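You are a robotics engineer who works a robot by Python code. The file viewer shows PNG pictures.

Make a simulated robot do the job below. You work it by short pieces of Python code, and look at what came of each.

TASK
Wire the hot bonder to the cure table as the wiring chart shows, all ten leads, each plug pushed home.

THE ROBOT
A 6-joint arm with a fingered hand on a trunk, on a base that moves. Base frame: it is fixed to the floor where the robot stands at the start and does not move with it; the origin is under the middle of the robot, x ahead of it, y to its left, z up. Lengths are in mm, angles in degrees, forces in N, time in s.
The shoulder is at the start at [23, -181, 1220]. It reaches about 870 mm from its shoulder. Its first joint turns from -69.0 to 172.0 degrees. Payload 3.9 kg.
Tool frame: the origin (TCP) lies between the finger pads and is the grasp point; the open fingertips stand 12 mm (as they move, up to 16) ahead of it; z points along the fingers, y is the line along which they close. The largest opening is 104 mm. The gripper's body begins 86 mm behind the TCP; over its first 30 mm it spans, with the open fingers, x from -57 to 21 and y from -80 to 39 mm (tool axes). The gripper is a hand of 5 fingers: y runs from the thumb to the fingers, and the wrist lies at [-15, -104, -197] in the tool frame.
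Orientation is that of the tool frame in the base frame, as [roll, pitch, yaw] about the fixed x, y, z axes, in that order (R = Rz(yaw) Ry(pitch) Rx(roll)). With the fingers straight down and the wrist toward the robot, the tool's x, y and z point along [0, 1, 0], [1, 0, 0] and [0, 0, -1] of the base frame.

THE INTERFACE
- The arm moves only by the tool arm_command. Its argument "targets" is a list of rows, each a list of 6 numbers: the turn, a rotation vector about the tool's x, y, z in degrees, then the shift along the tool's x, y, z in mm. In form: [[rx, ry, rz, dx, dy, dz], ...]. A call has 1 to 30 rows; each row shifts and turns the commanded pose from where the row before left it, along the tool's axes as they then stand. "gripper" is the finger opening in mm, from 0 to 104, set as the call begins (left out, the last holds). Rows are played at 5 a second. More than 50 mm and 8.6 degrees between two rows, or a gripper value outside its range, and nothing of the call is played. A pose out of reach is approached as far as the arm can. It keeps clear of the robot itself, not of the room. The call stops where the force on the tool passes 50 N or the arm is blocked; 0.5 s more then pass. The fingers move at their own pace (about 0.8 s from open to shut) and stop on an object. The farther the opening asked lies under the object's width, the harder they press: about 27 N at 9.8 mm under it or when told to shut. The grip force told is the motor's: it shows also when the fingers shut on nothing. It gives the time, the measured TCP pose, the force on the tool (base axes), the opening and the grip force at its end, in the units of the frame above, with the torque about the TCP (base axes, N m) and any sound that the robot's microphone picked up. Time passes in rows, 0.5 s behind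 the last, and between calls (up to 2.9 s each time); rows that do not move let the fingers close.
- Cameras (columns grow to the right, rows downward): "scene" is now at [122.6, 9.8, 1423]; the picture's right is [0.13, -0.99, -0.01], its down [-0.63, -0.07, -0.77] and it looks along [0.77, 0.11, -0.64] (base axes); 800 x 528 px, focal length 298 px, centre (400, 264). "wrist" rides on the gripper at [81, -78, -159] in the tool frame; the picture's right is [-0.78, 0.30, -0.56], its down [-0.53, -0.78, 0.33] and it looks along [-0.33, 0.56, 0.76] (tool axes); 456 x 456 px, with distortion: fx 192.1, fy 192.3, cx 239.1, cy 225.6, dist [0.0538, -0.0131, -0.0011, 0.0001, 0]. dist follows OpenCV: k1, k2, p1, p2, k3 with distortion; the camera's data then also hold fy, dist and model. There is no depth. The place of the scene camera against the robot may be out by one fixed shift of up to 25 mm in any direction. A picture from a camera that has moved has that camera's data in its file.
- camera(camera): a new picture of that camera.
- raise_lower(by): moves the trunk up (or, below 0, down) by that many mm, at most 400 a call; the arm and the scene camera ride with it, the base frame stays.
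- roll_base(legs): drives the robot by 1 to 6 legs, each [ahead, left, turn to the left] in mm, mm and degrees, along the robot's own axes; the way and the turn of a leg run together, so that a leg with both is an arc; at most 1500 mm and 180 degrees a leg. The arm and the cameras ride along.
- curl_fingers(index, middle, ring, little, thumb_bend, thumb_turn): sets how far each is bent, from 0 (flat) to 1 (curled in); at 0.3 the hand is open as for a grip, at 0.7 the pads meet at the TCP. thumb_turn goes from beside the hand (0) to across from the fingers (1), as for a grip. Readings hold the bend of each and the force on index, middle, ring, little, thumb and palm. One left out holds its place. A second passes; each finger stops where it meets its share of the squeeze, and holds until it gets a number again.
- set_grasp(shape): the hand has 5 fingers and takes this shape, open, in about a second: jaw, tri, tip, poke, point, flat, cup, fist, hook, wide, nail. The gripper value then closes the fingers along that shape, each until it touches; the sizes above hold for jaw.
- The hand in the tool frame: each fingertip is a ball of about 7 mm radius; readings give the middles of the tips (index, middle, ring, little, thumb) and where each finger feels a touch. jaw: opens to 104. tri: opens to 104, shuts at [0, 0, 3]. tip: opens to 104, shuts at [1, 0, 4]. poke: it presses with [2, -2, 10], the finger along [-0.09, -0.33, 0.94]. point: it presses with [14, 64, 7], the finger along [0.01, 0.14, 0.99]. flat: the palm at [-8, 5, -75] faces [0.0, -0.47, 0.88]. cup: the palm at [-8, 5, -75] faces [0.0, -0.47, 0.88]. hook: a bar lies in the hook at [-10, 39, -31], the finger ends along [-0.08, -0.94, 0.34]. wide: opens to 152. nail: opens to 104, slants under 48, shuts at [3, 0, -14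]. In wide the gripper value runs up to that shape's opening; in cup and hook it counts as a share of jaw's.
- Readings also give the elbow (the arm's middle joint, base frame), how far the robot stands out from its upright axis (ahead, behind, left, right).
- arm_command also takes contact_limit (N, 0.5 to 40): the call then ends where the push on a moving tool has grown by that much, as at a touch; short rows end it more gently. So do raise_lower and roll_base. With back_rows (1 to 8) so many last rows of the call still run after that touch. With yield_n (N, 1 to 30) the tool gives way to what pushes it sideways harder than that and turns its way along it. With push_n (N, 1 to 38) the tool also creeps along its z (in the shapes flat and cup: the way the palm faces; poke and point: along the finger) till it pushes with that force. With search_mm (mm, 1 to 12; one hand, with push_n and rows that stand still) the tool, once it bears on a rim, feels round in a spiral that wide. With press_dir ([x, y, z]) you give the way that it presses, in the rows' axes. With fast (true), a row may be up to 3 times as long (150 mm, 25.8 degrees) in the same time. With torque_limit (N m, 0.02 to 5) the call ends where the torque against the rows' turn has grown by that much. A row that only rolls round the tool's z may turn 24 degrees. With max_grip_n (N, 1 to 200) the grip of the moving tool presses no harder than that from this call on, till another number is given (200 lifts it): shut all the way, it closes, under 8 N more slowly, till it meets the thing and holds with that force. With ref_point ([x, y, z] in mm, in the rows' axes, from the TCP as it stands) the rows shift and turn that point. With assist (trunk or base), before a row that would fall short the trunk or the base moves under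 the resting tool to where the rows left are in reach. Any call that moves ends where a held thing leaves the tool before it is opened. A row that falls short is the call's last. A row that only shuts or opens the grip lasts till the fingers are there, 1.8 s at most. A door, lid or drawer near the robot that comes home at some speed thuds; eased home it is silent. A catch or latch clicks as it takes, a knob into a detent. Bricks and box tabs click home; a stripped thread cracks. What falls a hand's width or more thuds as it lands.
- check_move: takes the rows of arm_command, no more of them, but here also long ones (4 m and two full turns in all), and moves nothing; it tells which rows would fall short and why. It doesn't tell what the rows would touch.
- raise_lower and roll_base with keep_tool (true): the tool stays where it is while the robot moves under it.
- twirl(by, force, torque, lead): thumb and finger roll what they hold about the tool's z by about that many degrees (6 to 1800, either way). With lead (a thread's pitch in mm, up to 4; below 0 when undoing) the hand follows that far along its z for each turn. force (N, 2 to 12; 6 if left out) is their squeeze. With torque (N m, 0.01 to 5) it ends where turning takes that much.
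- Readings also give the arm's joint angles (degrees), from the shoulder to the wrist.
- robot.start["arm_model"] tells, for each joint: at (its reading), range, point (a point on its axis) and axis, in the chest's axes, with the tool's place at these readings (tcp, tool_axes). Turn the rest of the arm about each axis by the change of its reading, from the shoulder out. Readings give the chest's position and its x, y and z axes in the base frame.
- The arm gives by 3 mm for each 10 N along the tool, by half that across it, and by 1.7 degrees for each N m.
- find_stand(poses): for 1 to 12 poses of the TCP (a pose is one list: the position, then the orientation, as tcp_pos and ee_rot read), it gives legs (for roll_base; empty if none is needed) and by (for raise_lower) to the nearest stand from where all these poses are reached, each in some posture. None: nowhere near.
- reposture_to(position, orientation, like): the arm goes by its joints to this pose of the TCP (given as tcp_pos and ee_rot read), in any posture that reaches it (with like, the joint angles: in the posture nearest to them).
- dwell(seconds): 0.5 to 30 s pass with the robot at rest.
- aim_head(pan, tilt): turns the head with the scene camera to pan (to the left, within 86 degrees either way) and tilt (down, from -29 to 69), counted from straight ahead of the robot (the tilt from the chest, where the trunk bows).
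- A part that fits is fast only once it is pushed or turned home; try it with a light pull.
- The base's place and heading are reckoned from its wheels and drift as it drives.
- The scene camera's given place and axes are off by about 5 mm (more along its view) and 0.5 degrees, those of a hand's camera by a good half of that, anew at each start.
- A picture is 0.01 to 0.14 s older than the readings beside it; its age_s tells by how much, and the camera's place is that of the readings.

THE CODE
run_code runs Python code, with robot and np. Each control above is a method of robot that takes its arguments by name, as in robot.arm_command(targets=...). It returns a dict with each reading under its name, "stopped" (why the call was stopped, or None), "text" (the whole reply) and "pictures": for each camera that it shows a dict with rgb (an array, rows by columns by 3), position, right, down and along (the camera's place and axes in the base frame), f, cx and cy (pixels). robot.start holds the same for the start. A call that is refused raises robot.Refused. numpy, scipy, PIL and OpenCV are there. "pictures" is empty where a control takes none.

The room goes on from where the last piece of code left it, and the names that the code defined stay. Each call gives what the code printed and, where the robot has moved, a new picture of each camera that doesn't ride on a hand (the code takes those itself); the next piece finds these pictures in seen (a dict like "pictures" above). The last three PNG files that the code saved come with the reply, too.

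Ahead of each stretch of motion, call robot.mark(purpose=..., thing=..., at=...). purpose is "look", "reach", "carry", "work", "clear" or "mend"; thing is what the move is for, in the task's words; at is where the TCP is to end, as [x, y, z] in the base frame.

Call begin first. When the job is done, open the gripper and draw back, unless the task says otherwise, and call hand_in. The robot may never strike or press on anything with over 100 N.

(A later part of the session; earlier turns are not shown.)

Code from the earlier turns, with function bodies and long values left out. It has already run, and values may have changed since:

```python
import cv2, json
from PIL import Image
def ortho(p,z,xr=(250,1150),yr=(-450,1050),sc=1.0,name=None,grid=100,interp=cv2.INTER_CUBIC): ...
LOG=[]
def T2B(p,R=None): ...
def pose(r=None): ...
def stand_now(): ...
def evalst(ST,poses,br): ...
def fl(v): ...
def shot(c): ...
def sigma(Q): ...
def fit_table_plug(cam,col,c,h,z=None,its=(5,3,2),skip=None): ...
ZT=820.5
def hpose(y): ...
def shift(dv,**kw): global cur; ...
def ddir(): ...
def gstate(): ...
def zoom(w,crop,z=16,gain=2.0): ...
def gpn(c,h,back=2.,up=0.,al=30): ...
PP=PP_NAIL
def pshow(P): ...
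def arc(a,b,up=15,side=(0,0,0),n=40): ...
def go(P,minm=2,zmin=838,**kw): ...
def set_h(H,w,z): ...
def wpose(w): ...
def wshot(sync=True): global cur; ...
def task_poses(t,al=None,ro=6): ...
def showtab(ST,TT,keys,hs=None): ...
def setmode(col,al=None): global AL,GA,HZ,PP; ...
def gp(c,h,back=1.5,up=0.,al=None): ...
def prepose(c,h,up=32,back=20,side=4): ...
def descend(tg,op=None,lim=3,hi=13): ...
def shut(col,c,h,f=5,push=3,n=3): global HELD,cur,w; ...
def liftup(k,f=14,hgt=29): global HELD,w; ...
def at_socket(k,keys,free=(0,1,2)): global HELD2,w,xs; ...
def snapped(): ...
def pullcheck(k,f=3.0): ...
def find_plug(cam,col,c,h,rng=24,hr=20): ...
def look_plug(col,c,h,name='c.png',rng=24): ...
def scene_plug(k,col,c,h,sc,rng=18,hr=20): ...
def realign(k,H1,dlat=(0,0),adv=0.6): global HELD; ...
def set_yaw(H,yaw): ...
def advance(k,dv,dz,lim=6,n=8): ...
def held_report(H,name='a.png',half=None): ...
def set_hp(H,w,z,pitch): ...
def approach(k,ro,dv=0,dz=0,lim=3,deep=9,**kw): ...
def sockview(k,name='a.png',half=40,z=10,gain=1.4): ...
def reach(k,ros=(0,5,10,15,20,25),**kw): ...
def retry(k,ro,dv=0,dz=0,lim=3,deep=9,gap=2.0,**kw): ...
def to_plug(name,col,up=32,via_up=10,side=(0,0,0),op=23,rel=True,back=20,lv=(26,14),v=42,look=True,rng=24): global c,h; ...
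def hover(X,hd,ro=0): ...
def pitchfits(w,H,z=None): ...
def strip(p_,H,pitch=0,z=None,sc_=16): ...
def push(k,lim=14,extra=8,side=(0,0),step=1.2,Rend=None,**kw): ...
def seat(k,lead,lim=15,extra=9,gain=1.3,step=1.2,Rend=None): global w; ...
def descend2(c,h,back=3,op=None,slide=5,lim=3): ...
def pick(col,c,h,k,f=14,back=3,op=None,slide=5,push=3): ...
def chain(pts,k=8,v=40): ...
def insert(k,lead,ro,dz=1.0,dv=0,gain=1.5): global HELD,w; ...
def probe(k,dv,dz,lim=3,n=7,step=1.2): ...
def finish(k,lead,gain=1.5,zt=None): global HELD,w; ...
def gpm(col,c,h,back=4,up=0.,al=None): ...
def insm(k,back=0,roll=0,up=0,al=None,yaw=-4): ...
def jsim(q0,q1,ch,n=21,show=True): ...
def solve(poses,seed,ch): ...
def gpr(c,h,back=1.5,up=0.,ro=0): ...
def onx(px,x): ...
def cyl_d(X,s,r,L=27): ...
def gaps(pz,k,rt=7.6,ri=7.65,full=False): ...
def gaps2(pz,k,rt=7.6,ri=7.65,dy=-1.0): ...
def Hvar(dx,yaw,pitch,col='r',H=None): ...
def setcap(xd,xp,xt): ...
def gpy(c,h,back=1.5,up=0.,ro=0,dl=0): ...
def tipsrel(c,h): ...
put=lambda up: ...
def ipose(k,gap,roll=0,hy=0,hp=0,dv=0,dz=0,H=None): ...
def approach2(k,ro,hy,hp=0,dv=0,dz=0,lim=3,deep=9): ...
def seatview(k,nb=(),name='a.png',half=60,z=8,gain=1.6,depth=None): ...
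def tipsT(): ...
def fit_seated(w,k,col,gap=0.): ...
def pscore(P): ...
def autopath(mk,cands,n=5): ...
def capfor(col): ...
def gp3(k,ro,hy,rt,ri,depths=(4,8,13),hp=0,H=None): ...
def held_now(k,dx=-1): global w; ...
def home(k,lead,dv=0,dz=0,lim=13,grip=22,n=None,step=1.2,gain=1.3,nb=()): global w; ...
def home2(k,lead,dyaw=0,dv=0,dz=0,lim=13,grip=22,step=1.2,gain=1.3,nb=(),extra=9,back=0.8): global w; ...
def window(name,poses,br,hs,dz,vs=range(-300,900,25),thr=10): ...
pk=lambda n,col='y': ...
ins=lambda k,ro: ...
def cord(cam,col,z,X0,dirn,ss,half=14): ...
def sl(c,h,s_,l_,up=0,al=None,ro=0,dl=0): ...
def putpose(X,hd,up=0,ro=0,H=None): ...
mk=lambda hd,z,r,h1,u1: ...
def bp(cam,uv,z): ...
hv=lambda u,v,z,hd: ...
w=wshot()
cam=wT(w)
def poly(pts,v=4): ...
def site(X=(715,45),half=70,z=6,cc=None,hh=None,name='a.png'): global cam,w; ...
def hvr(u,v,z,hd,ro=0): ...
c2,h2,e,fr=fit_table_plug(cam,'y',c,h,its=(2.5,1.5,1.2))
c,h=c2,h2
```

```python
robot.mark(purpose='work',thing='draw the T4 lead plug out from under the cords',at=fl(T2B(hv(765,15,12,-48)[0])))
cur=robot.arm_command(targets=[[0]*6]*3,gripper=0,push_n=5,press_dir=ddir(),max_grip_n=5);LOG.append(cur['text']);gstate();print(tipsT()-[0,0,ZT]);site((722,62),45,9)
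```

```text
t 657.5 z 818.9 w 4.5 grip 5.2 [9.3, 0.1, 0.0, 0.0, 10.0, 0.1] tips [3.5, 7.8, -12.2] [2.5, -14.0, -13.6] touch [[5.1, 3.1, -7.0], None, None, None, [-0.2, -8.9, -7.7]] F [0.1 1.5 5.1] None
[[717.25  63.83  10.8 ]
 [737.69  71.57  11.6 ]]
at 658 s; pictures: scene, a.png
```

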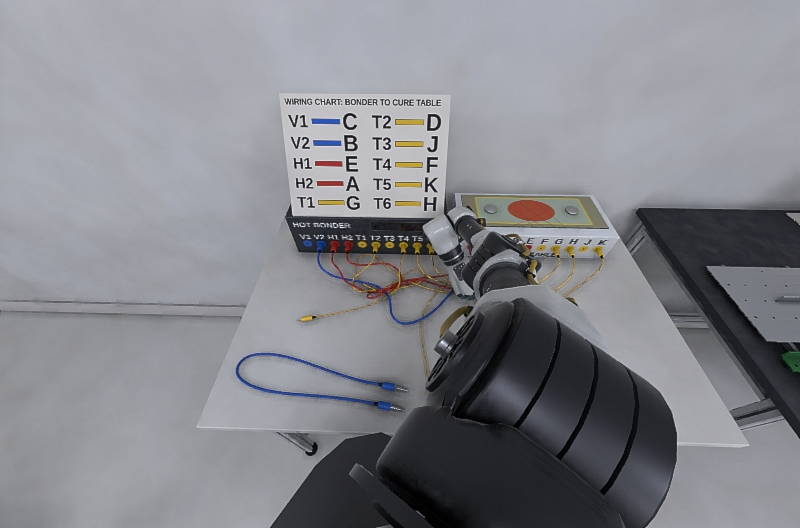

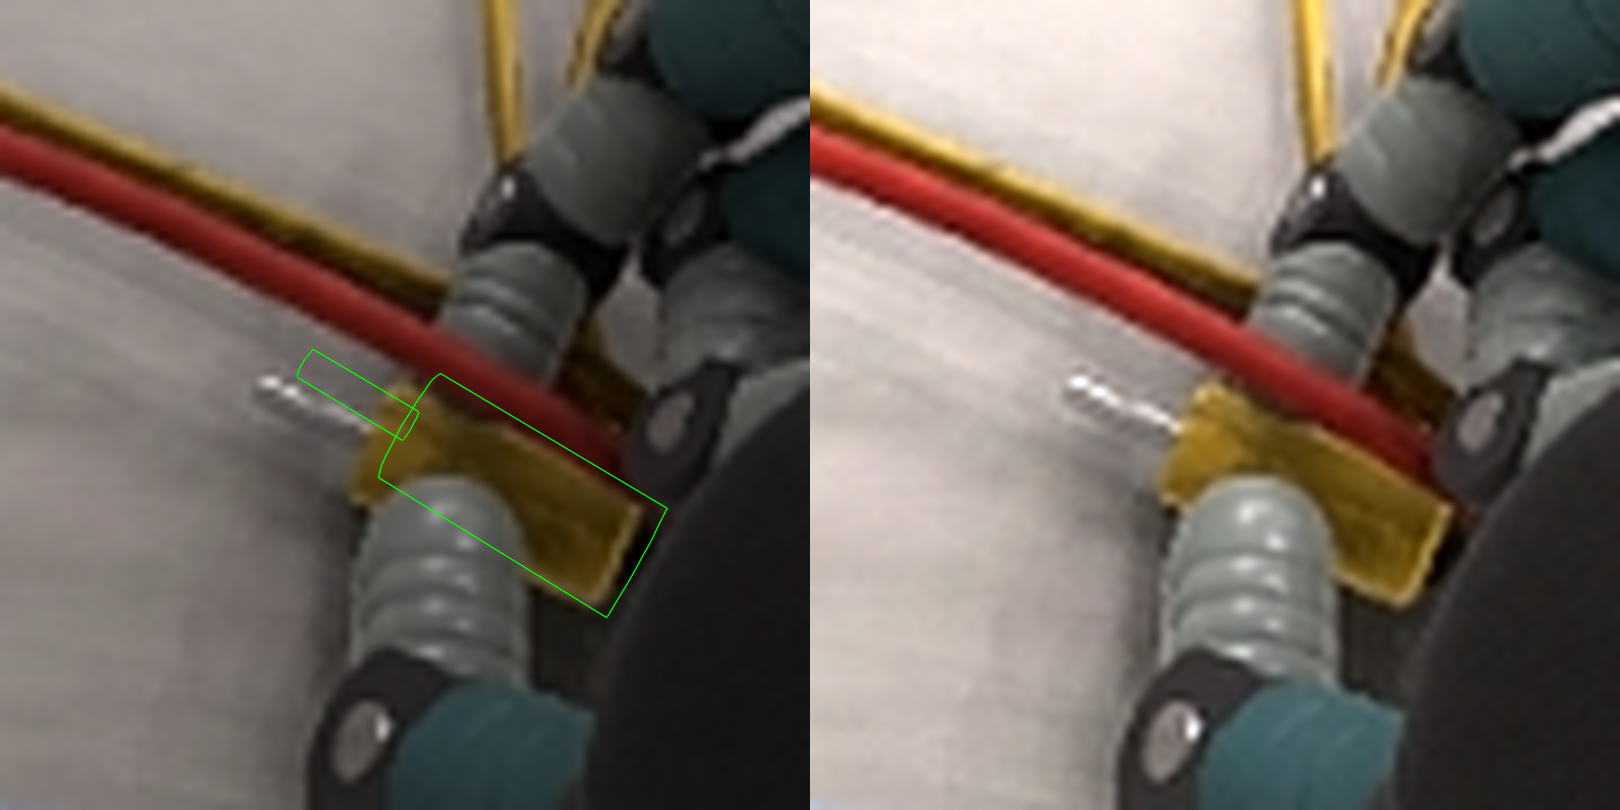

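```python
s0=stand_now()
for X in [(740,37,16,-62),(762,8,16,-48),(778,-10,14,-40),(778,-10,14,-34),(768,-2,7,-40),(768,-2,50,-40)]:
    M,QQ,CL=evalst([s0],[hv(*X)],'P-');print(X,f'{M[0,0]:.0f}/{sigma(QQ[0])[0]:.0f}/{CL[0,0]:.0f}',QQ[0,0].round())
p,R=pose();x0=p+R@PP-[0,0,ZT];print(x0)
P=poly([pose(),hv(x0[0]+1,x0[1]-3,x0[2]+4.5,-71),hv(738,38,17,-62)],v=6)
go(P,zmin=828,contact_limit=8,gripper=0,max_grip_n=7);gstate();print(tipsT()-[0,0,ZT]);site((738,38),60,7)
```

```text
(740, 37, 16, -62) 12/40/20 [   8.   54.   35. -152.   98.   -3.]
(762, 8, 16, -48) 12/47/35 [   0.   57.   41. -152.   91.  -12.]
(778, -10, 14, -40) 12/48/45 [  -3.   58.   41. -152.   85.  -17.]
(778, -10, 14, -34) 14/55/48 [  -9.   59.   47. -150.   83.  -17.]
(768, -2, 7, -40) 12/52/41 [  -4.   57.   44. -152.   86.  -15.]
(768, -2, 50, -40) 22/52/64 [ -13.   64.   54. -142.   90.  -11.]
[722.16  69.12  11.28]
{'n': 7, 'err': np.float64(0.0), 'margin': [73.0, 75.0, 29.0, 12.0, 13.0, 168.0], 'clear': 14, 'sigma': 35, 'step': 2, 'zmin': 821, 'qend': [7.0, 55.0, 36.0, -151.0, 98.0, -4.0]}
t 659.7 z 821.8 w 2.1 grip 6.3 [8.5, 0.0, 0.0, 0.1, 9.0, 0.0] tips [3.9, 7.3, -12.4] [2.4, -14.2, -14.3] touch [[-0.3, 2.9, -5.7], None, None, None, [-2.3, -9.6, -6.9]] F [-2.5  2.4 -1. ] None
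[[732.35  33.27  14.13]
 [750.2   45.47  14.97]]
at 660 s; pictures: scene, a.png
```

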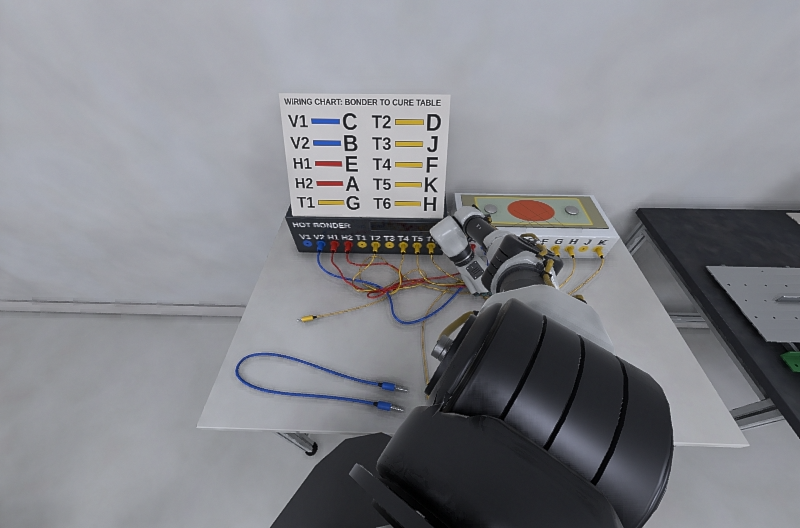

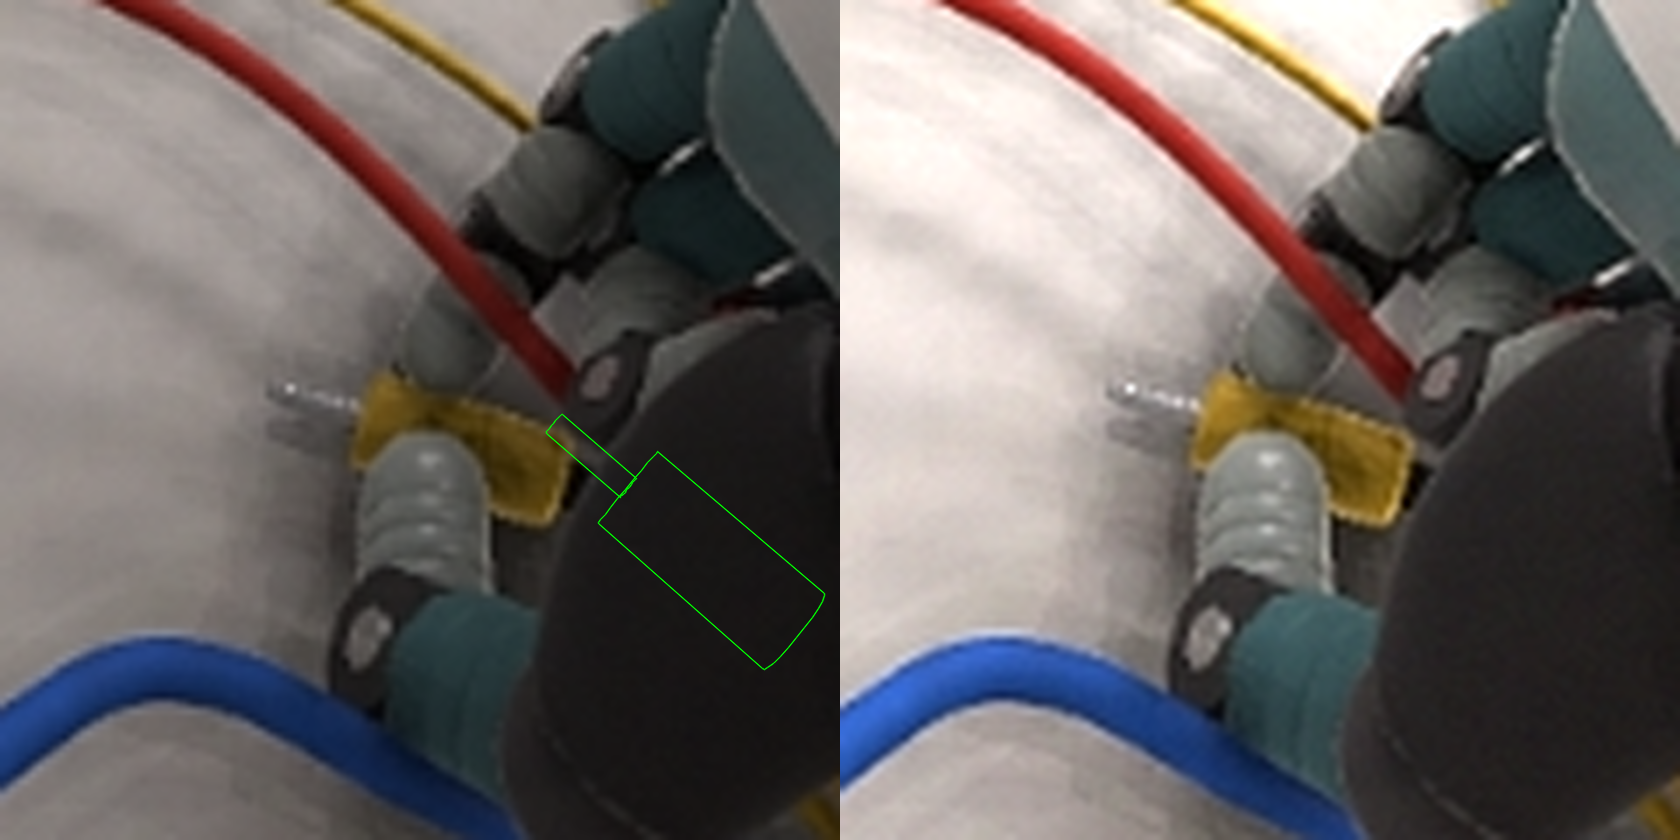

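```python
ortho(cam,ZT+4,(620,860),(-120,200),4,'b.png',grid=20)
Image.fromarray(cv2.resize(np.clip(w['rgb']*1.3,0,255).astype(np.uint8)[100:456,100:456],None,fx=3.4,fy=3.4,interpolation=cv2.INTER_CUBIC)).save('a.png')
sc_=shot('scene');Image.fromarray(zoom(sc_,(310,220,520,340),7,1.3)).save('c.png')
```

```text
at 664 s; pictures: b.png, a.png, c.png
```

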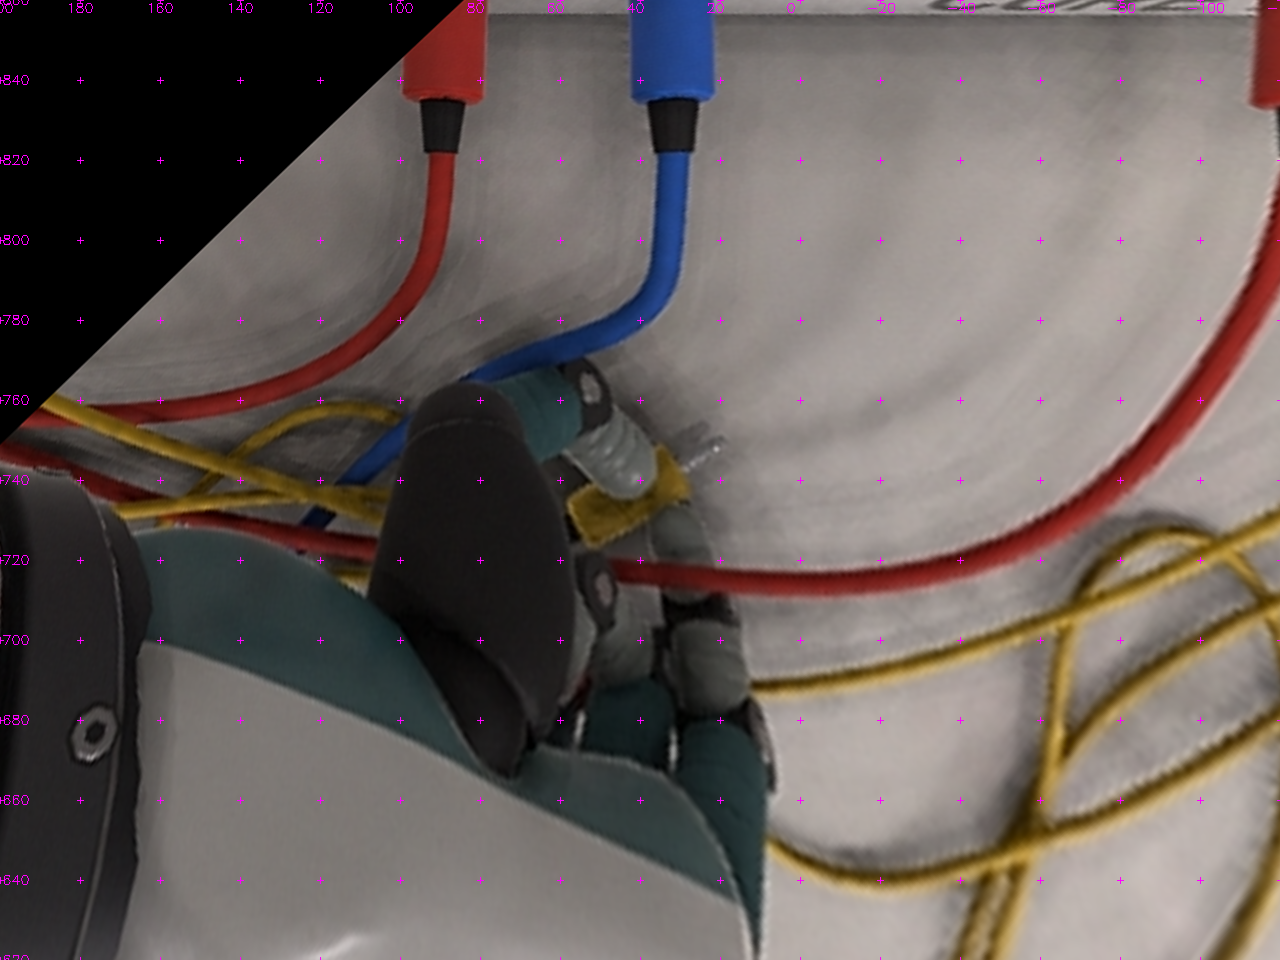

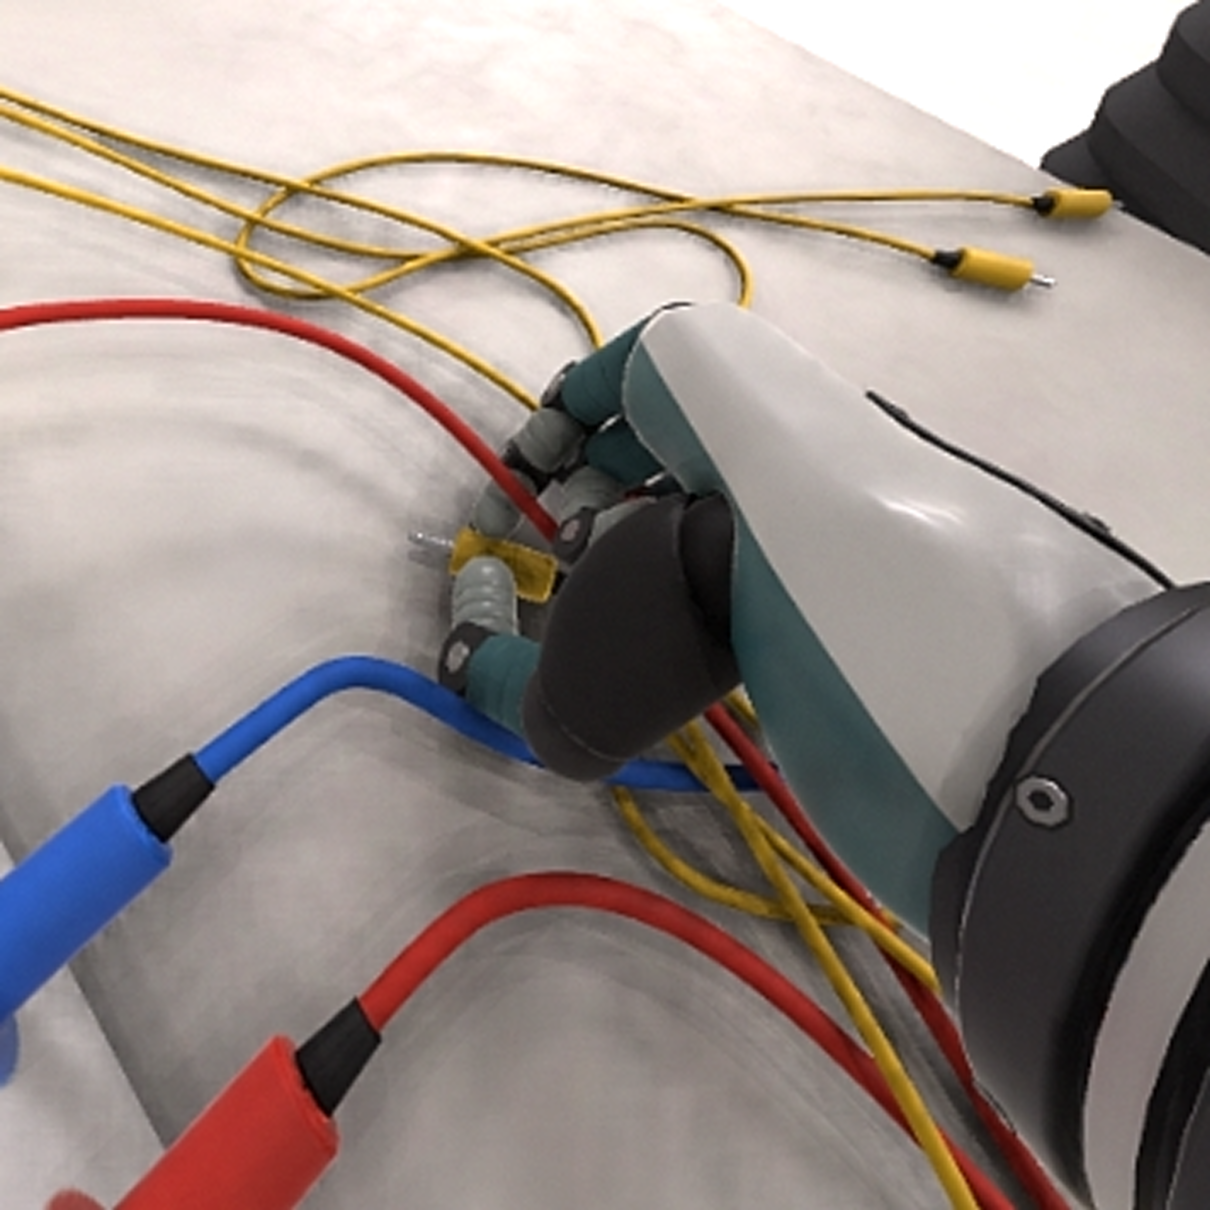

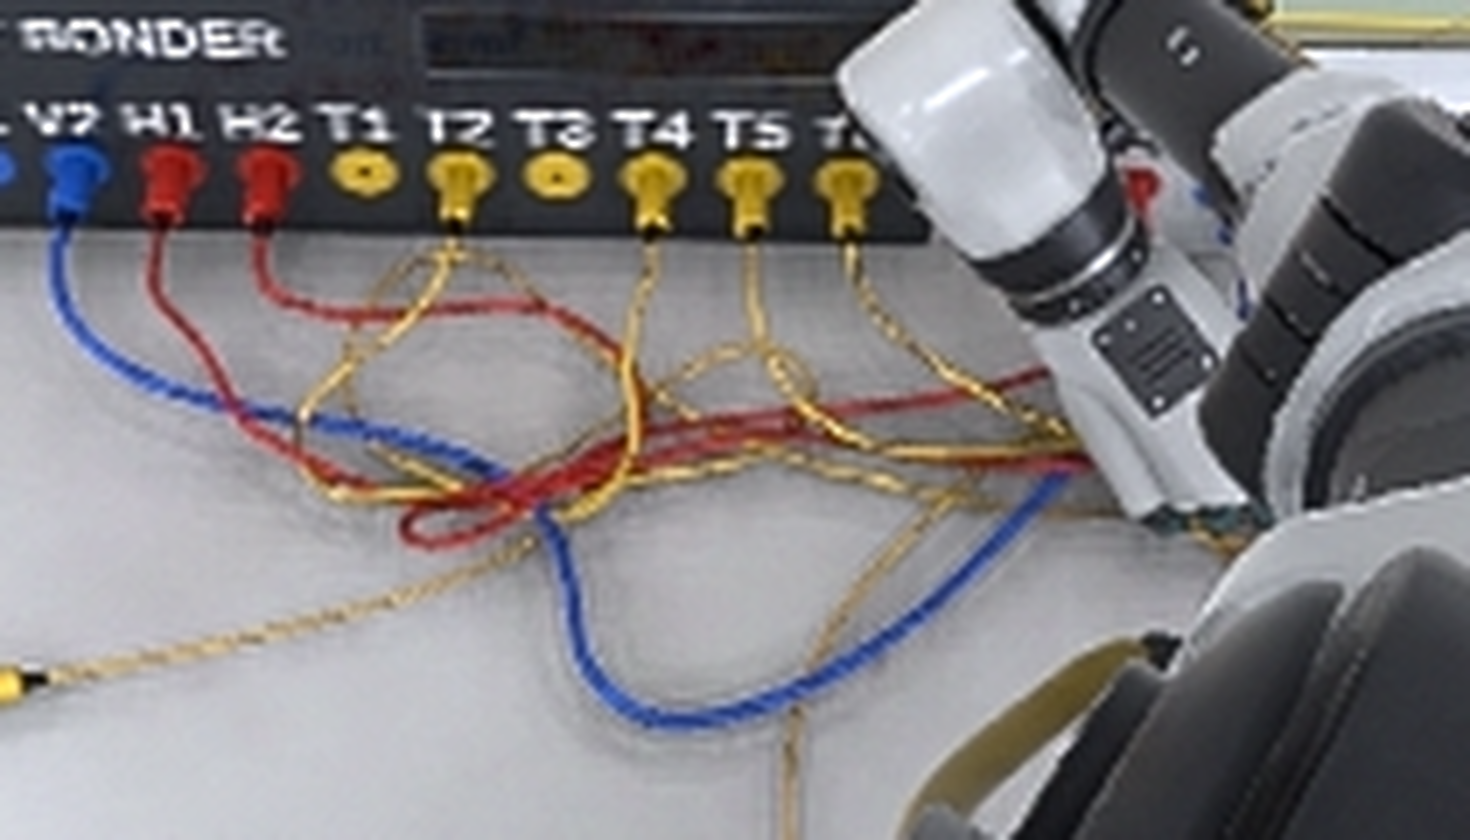

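```python
P=poly([pose(),hv(744,14,17,-55),hv(764,-6,16.5,-43),hv(781,-16,15,-33)],v=8)
go(P,zmin=828,contact_limit=6);gstate();print(tipsT()-[0,0,ZT]);site((778,-14),60,7)
ortho(cam,ZT+4,(620,860),(-160,160),4,'b.png',grid=20);
```

```text
{'n': 10, 'err': np.float64(0.0), 'margin': [56.0, 78.0, 35.0, 13.0, 18.0, 153.0], 'clear': 25, 'sigma': 42, 'step': 3, 'zmin': 821, 'qend': [-10.0, 60.0, 46.0, -149.0, 80.0, -19.0]}
t 669.0 z 822.1 w 0.0 grip 6.9 [8.0, 0.0, 0.0, 0.0, 8.3, 0.0] tips [6.0, 4.5, -12.2] [2.4, -12.7, -14.0] touch [[2.4, 1.2, -6.5], None, None, None, [0.5, -10.5, -8.7]] F [-2.2  2.3 -0.1] None
[[782.93 -20.99  15.15]
 [788.9   -4.36  15.16]]
at 669 s; pictures: scene, a.png, b.png
```

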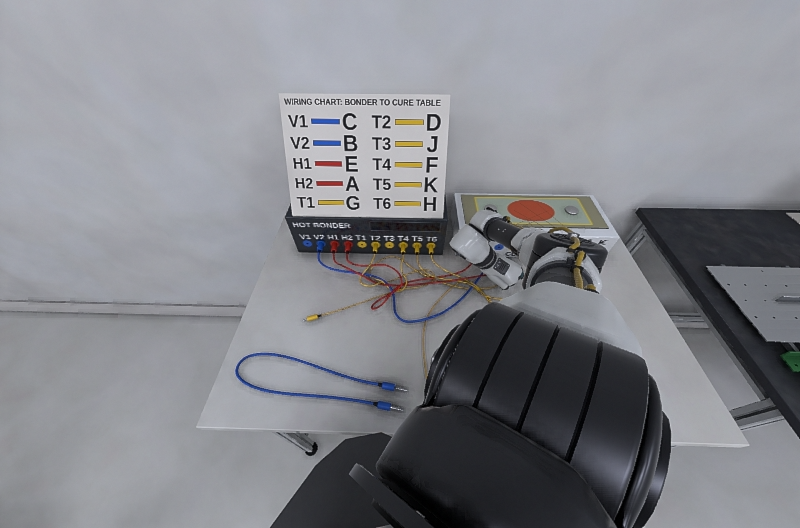

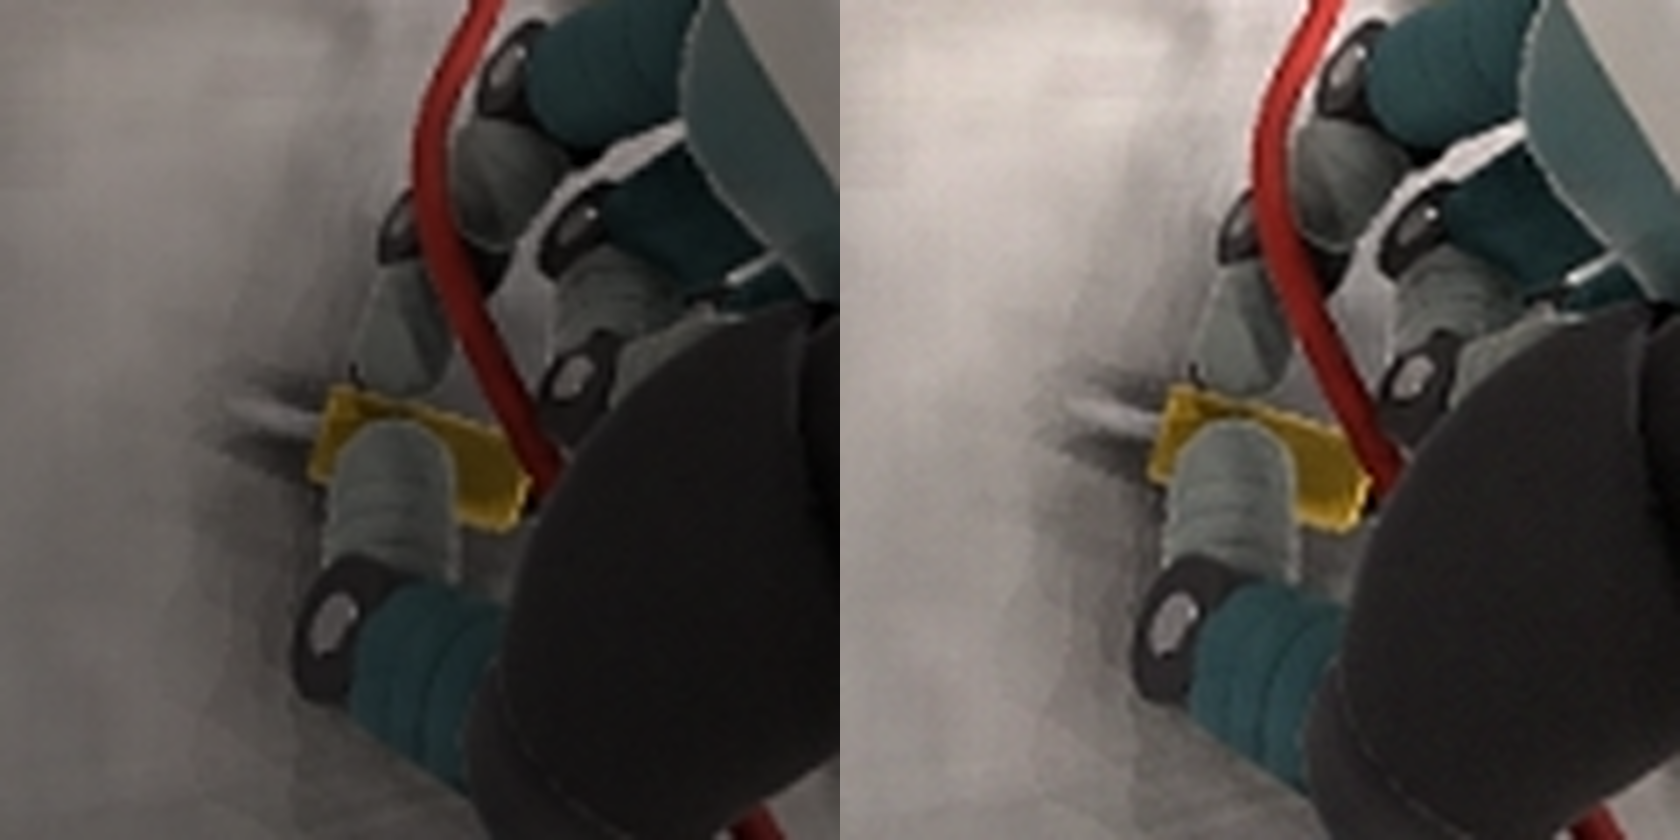

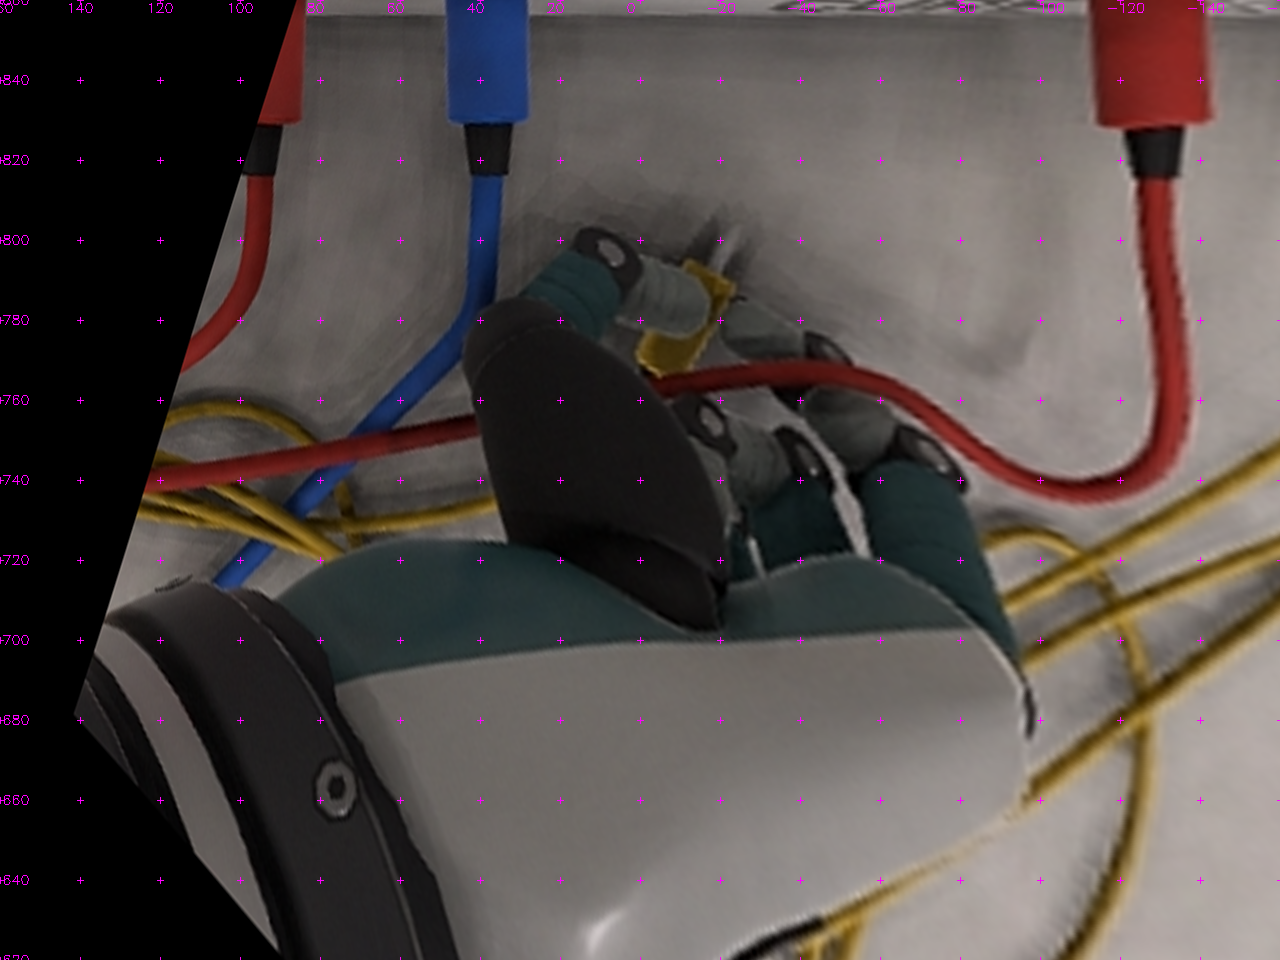

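```python
robot.mark(purpose='clear',thing='T4 lead plug, to grip it anew at its rear',at=fl(T2B(hv(738,-10,56,-35)[0])))
shift([[-0.5,0.5,-1.5]],contact_limit=4)
shift([[0,0,0]],gripper=24)
go(poly([pose(),hv(779,-16,24,-33),hv(768,-16,30,-33)],v=9),zmin=828,contact_limit=8)
go(poly([pose(),hv(750,-15,38,-34),hv(736,-10,58,-35)],v=12),zmin=828,gripper=52,contact_limit=8);gstate();site((765,-5),90,5)
ortho(cam,ZT+4,(620,860),(-160,160),4,'b.png',grid=20);
```

```text
{'n': 3, 'err': np.float64(0.0), 'margin': [49.0, 83.0, 46.0, 16.0, 33.0, 154.0], 'clear': 54, 'sigma': 54, 'step': 3, 'zmin': 826, 'qend': [-17.0, 64.0, 54.0, -143.0, 82.0, -14.0]}
{'n': 4, 'err': np.float64(0.0), 'margin': [34.0, 75.0, 56.0, 24.0, 32.0, 161.0], 'clear': 70, 'sigma': 45, 'step': 4, 'zmin': 842, 'qend': [-32.0, 72.0, 66.0, -129.0, 83.0, -3.0]}
t 675.5 z 863.0 w 51.9 grip 0.0 [0.0, 0.1, 0.0, 0.0, 0.0, 0.0] tips [1.1, 33.7, -10.8] [0.0, -33.6, -11.9] touch None F [ 0.2 -0.1  0.2] None
at 676 s; pictures: scene, a.png, b.png
```

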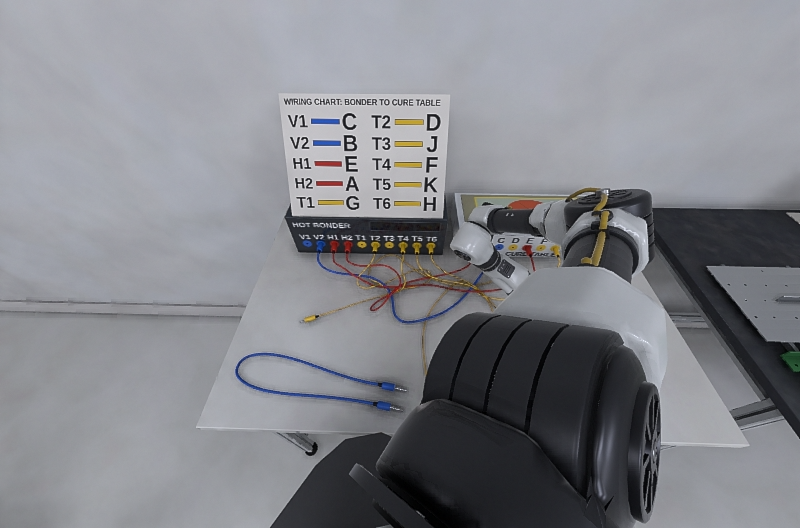

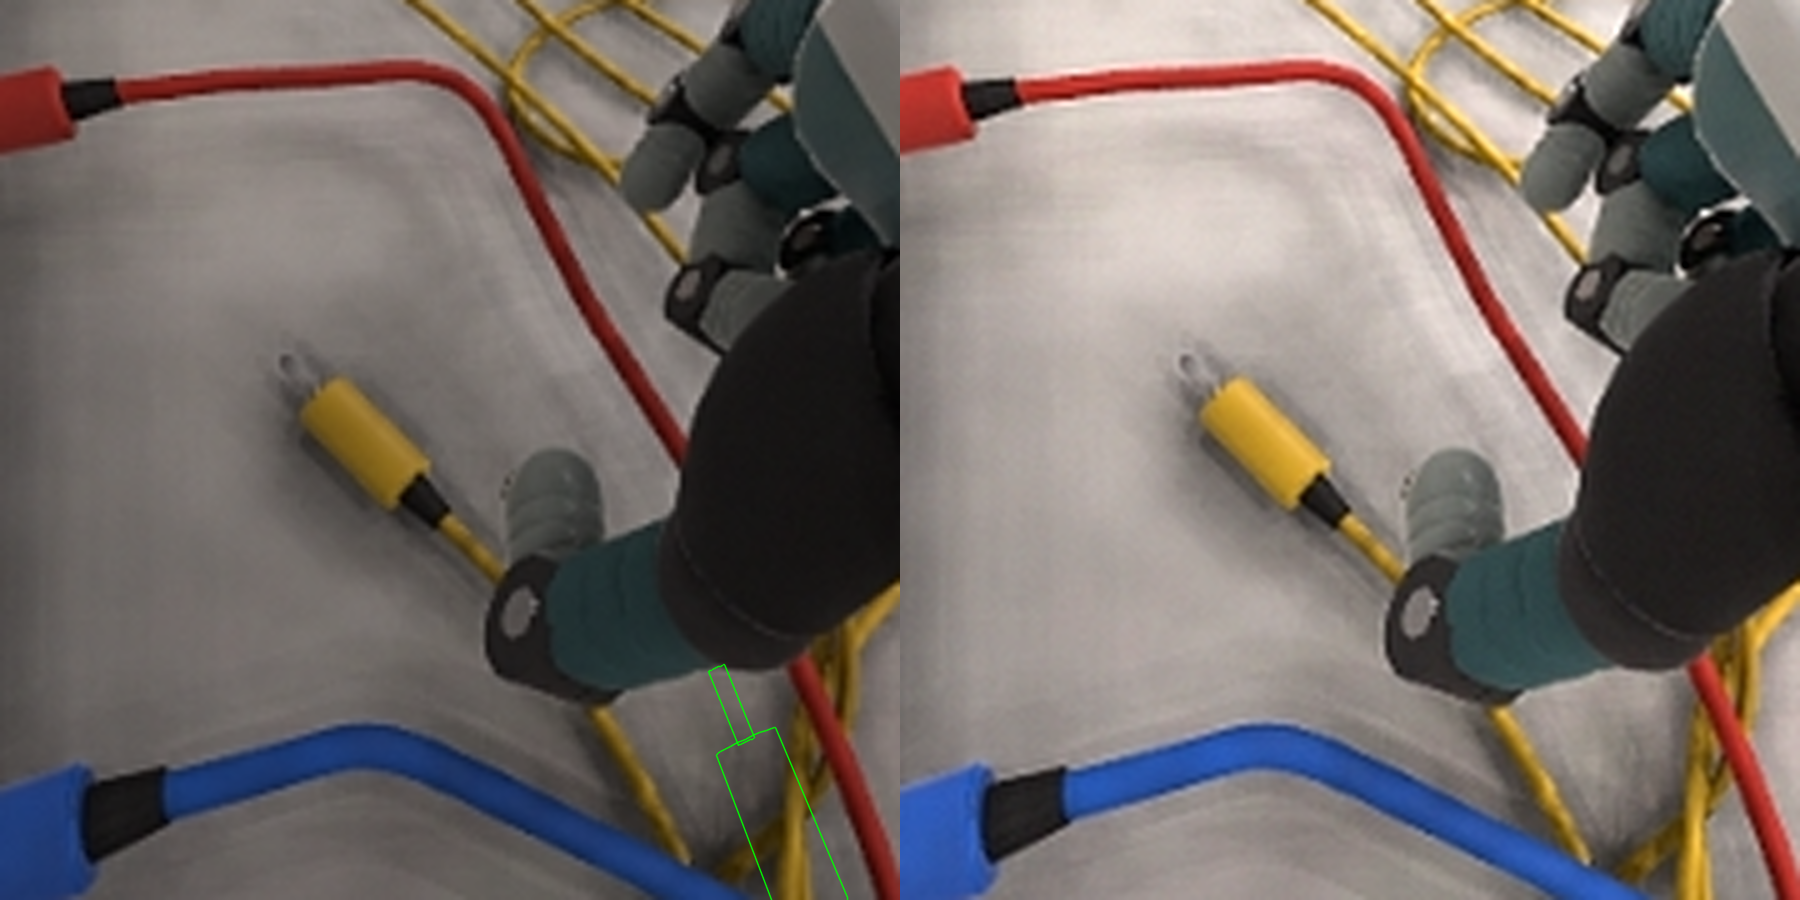

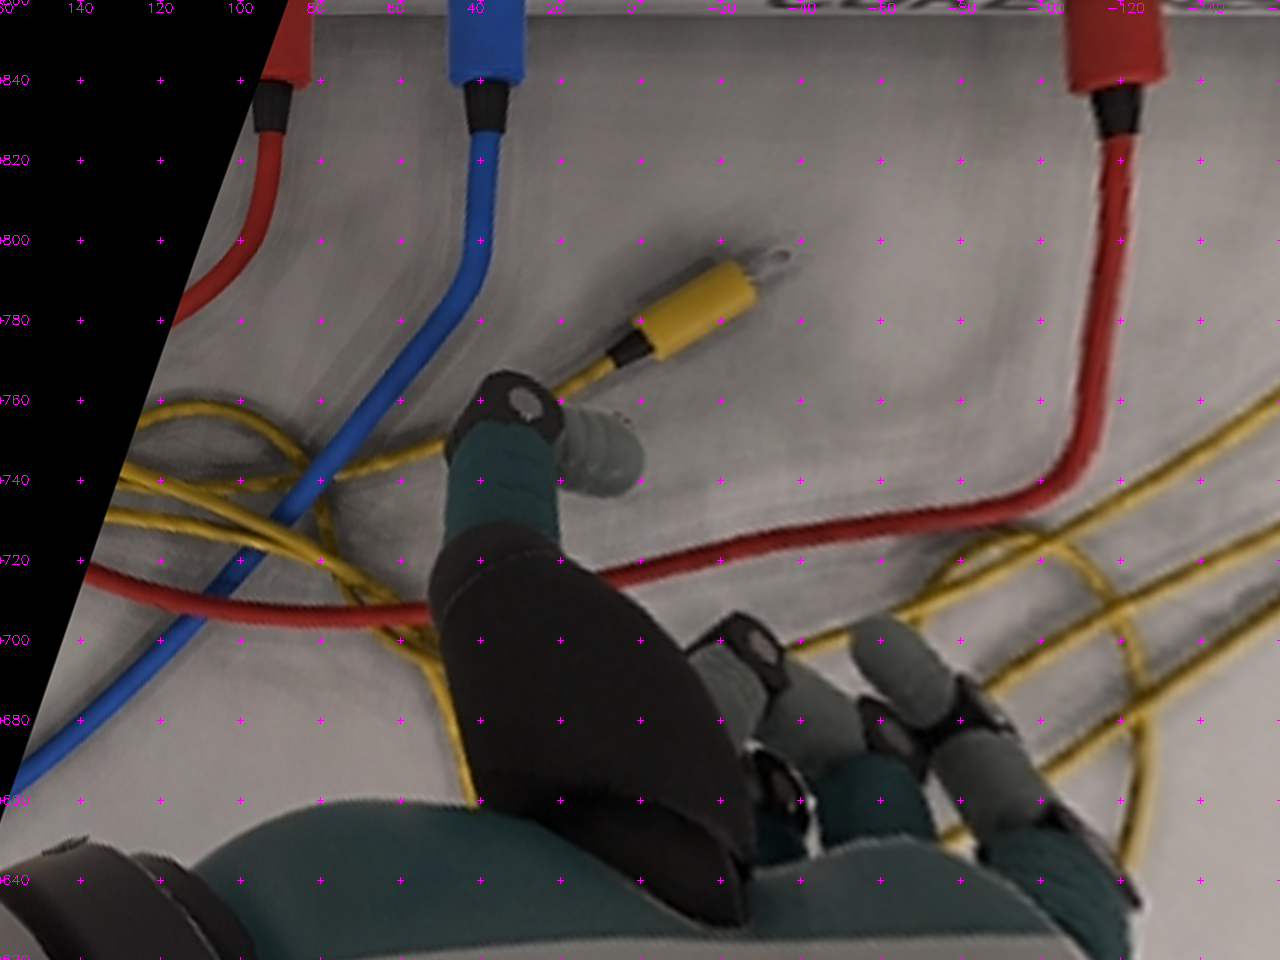

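```python
c,h=look_plug('y',np.array([782,-13,ZT+6.3]),-58)
for dl in (0,-6,-10,-14):
  for al in (28,):
    ps=[sl(c,h,-10,0,0,dl=dl),sl(c,h,-10,0,35,dl=dl)]
    M,QQ,CL=evalst([s0],ps,'P-');print(dl,M[0].round(),sigma(QQ[0]).round(),CL[0].round())
```

```text
plug [782.5 -12.8 826.8] -58.5 res 0.07 frac 1.0 moved [0.5 0.2]
0 [-99.   5.] [ 0. 26.] [22. 10.]
-6 [-2. 12.] [17. 39.] [12. 23.]
-10 [ 5. 14.] [31. 44.] [22. 32.]
-14 [ 8. 16.] [40. 48.] [33. 42.]
at 676 s; pictures: c.png
```

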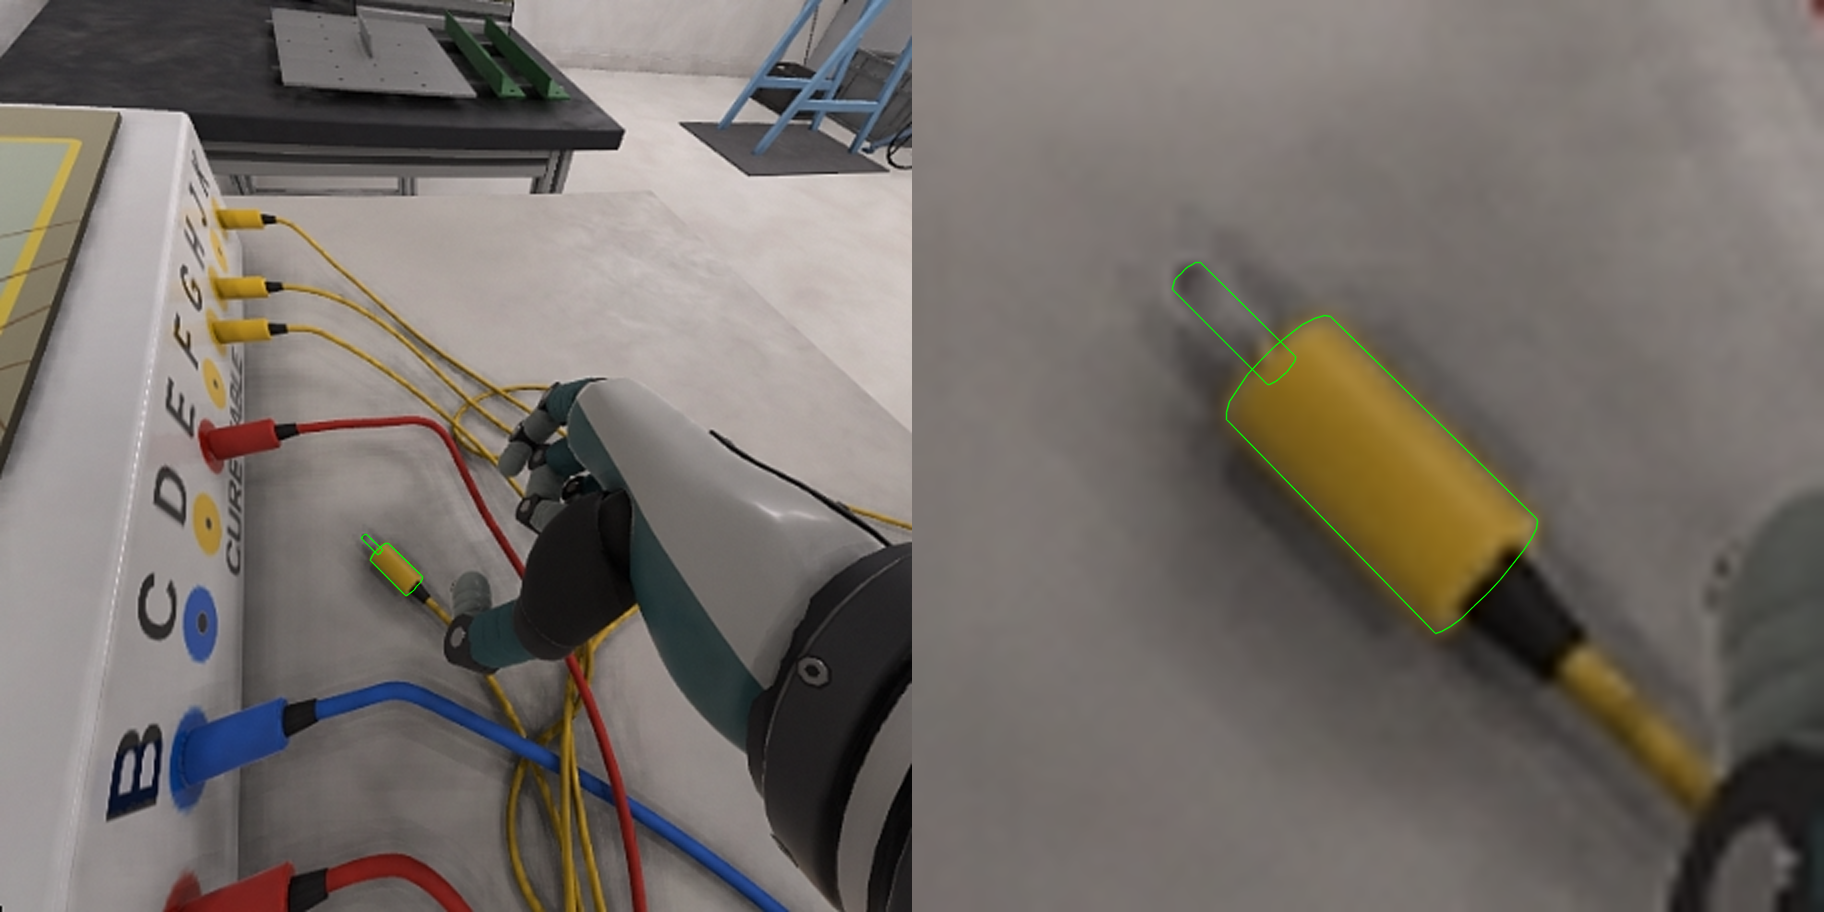

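```python
for al in (24,28):
 for ro in (0,2,4):
  row=[]
  for dl in (-4,-7,-10):
    ps=[sl(c,h,-10,0,-1,al=al,ro=ro,dl=dl)]
    M,QQ,CL=evalst([s0],ps,'P-');row.append(f'dl{dl}: {M[0,0]:.0f}/{sigma(QQ[0])[0]:.0f}/{CL[0,0]:.0f}')
  print(al,ro,' | '.join(row))
Hx=dict(col='y');Hx['c'],Hx['a']=hpose([6,1.5,12.5,-3,0.5])
for ro in (4,8,12):
    for hy in (-4,2,8):
        ps=[ipose('F',-13,ro,hy,H=Hx),ipose('F',28,ro,hy,H=Hx)];M,QQ,CL=evalst([s0],ps,'P-')
        print(ro,hy,gp3('F',ro,hy,7.65,6.3,H=Hx),M[0].round(),sigma(QQ[0]).round())
```

```text
24 0 dl-4: -99/0/22 | dl-7: -5/13/9 | dl-10: 4/26/17
24 2 dl-4: -7/10/9 | dl-7: 2/24/16 | dl-10: 8/32/22
24 4 dl-4: 1/22/16 | dl-7: 7/31/22 | dl-10: 11/37/28
28 0 dl-4: -99/0/22 | dl-7: 1/20/14 | dl-10: 5/31/22
28 2 dl-4: -1/18/12 | dl-7: 6/29/19 | dl-10: 9/36/27
28 4 dl-4: 4/27/18 | dl-7: 10/34/25 | dl-10: 12/40/32
4 -4 [(0.8, 10.3), (-2.9, 8.1), (-6.3, 6.3)] [20.  9.] [45. 43.]
4 2 [(5.2, 5.8), (1.7, 3.8), (-2.0, 2.5)] [21.  4.] [40. 37.]
4 8 [(9.7, 1.4), (6.5, -0.2), (3.0, -0.5)] [21.  1.] [32. 29.]
8 -4 [(1.8, 9.0), (-1.4, 6.6), (-4.0, 4.4)] [18.  4.] [42. 38.]
8 2 [(6.1, 4.3), (2.8, 2.0), (-0.4, 0.3)] [19.  1.] [35. 30.]
8 8 [(10.5, -0.2), (7.4, -2.2), (4.2, -2.7)] [18. -1.] [27. 21.]
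12 -4 [(3.2, 7.7), (0.4, 5.1), (-1.6, 2.5)] [17.  0.] [39. 32.]
12 2 [(7.2, 3.0), (4.2, 0.3), (1.4, -1.9)] [17. -2.] [33. 24.]
12 8 [(11.5, -1.6), (8.5, -4.3), (5.5, -5.1)] [16. -3.] [25. 15.]
at 676 s; pictures: none, as the robot has not moved
```

```python
RO,DL=3,-7
P=poly([pose(),sl(c,h,-12,-9,38,ro=RO,dl=DL-4),sl(c,h,-12,-1,17,ro=RO,dl=DL)],v=16)
robot.mark(purpose='reach',thing='other plug of the T4 lead',at=fl(T2B(sl(c,h,-10,0,0,ro=RO,dl=DL)[0])))
go(P,gripper=20,contact_limit=None) if False else go(P,gripper=20)
c,h=look_plug('y',c,h,rng=6);tipsrel(c,h);gstate()
```

```text
{'n': 4, 'err': np.float64(0.0), 'margin': [43.0, 79.0, 33.0, 14.0, 26.0, 159.0], 'clear': 28, 'sigma': 39, 'step': 11, 'zmin': 830, 'qend': [3.0, 58.0, 35.0, -150.0, 88.0, -13.0]}
plug [783.2 -12.8 826.8] -59.7 res 0.1 frac 0.8 moved [ 0.7 -0.1]
tips z [20.1 24. ] l [-19.4  16.3] s [ -6.9 -13.4]
t 676.8 z 829.2 w 21.7 grip 0.9 [0.1, 0.0, 0.0, 0.0, 0.1, 0.0] tips [2.3, 16.5, -12.7] [1.9, -19.9, -15.2] touch None F [-0.6 -0.6  0.6] None
at 677 s; pictures: scene, c.png
```

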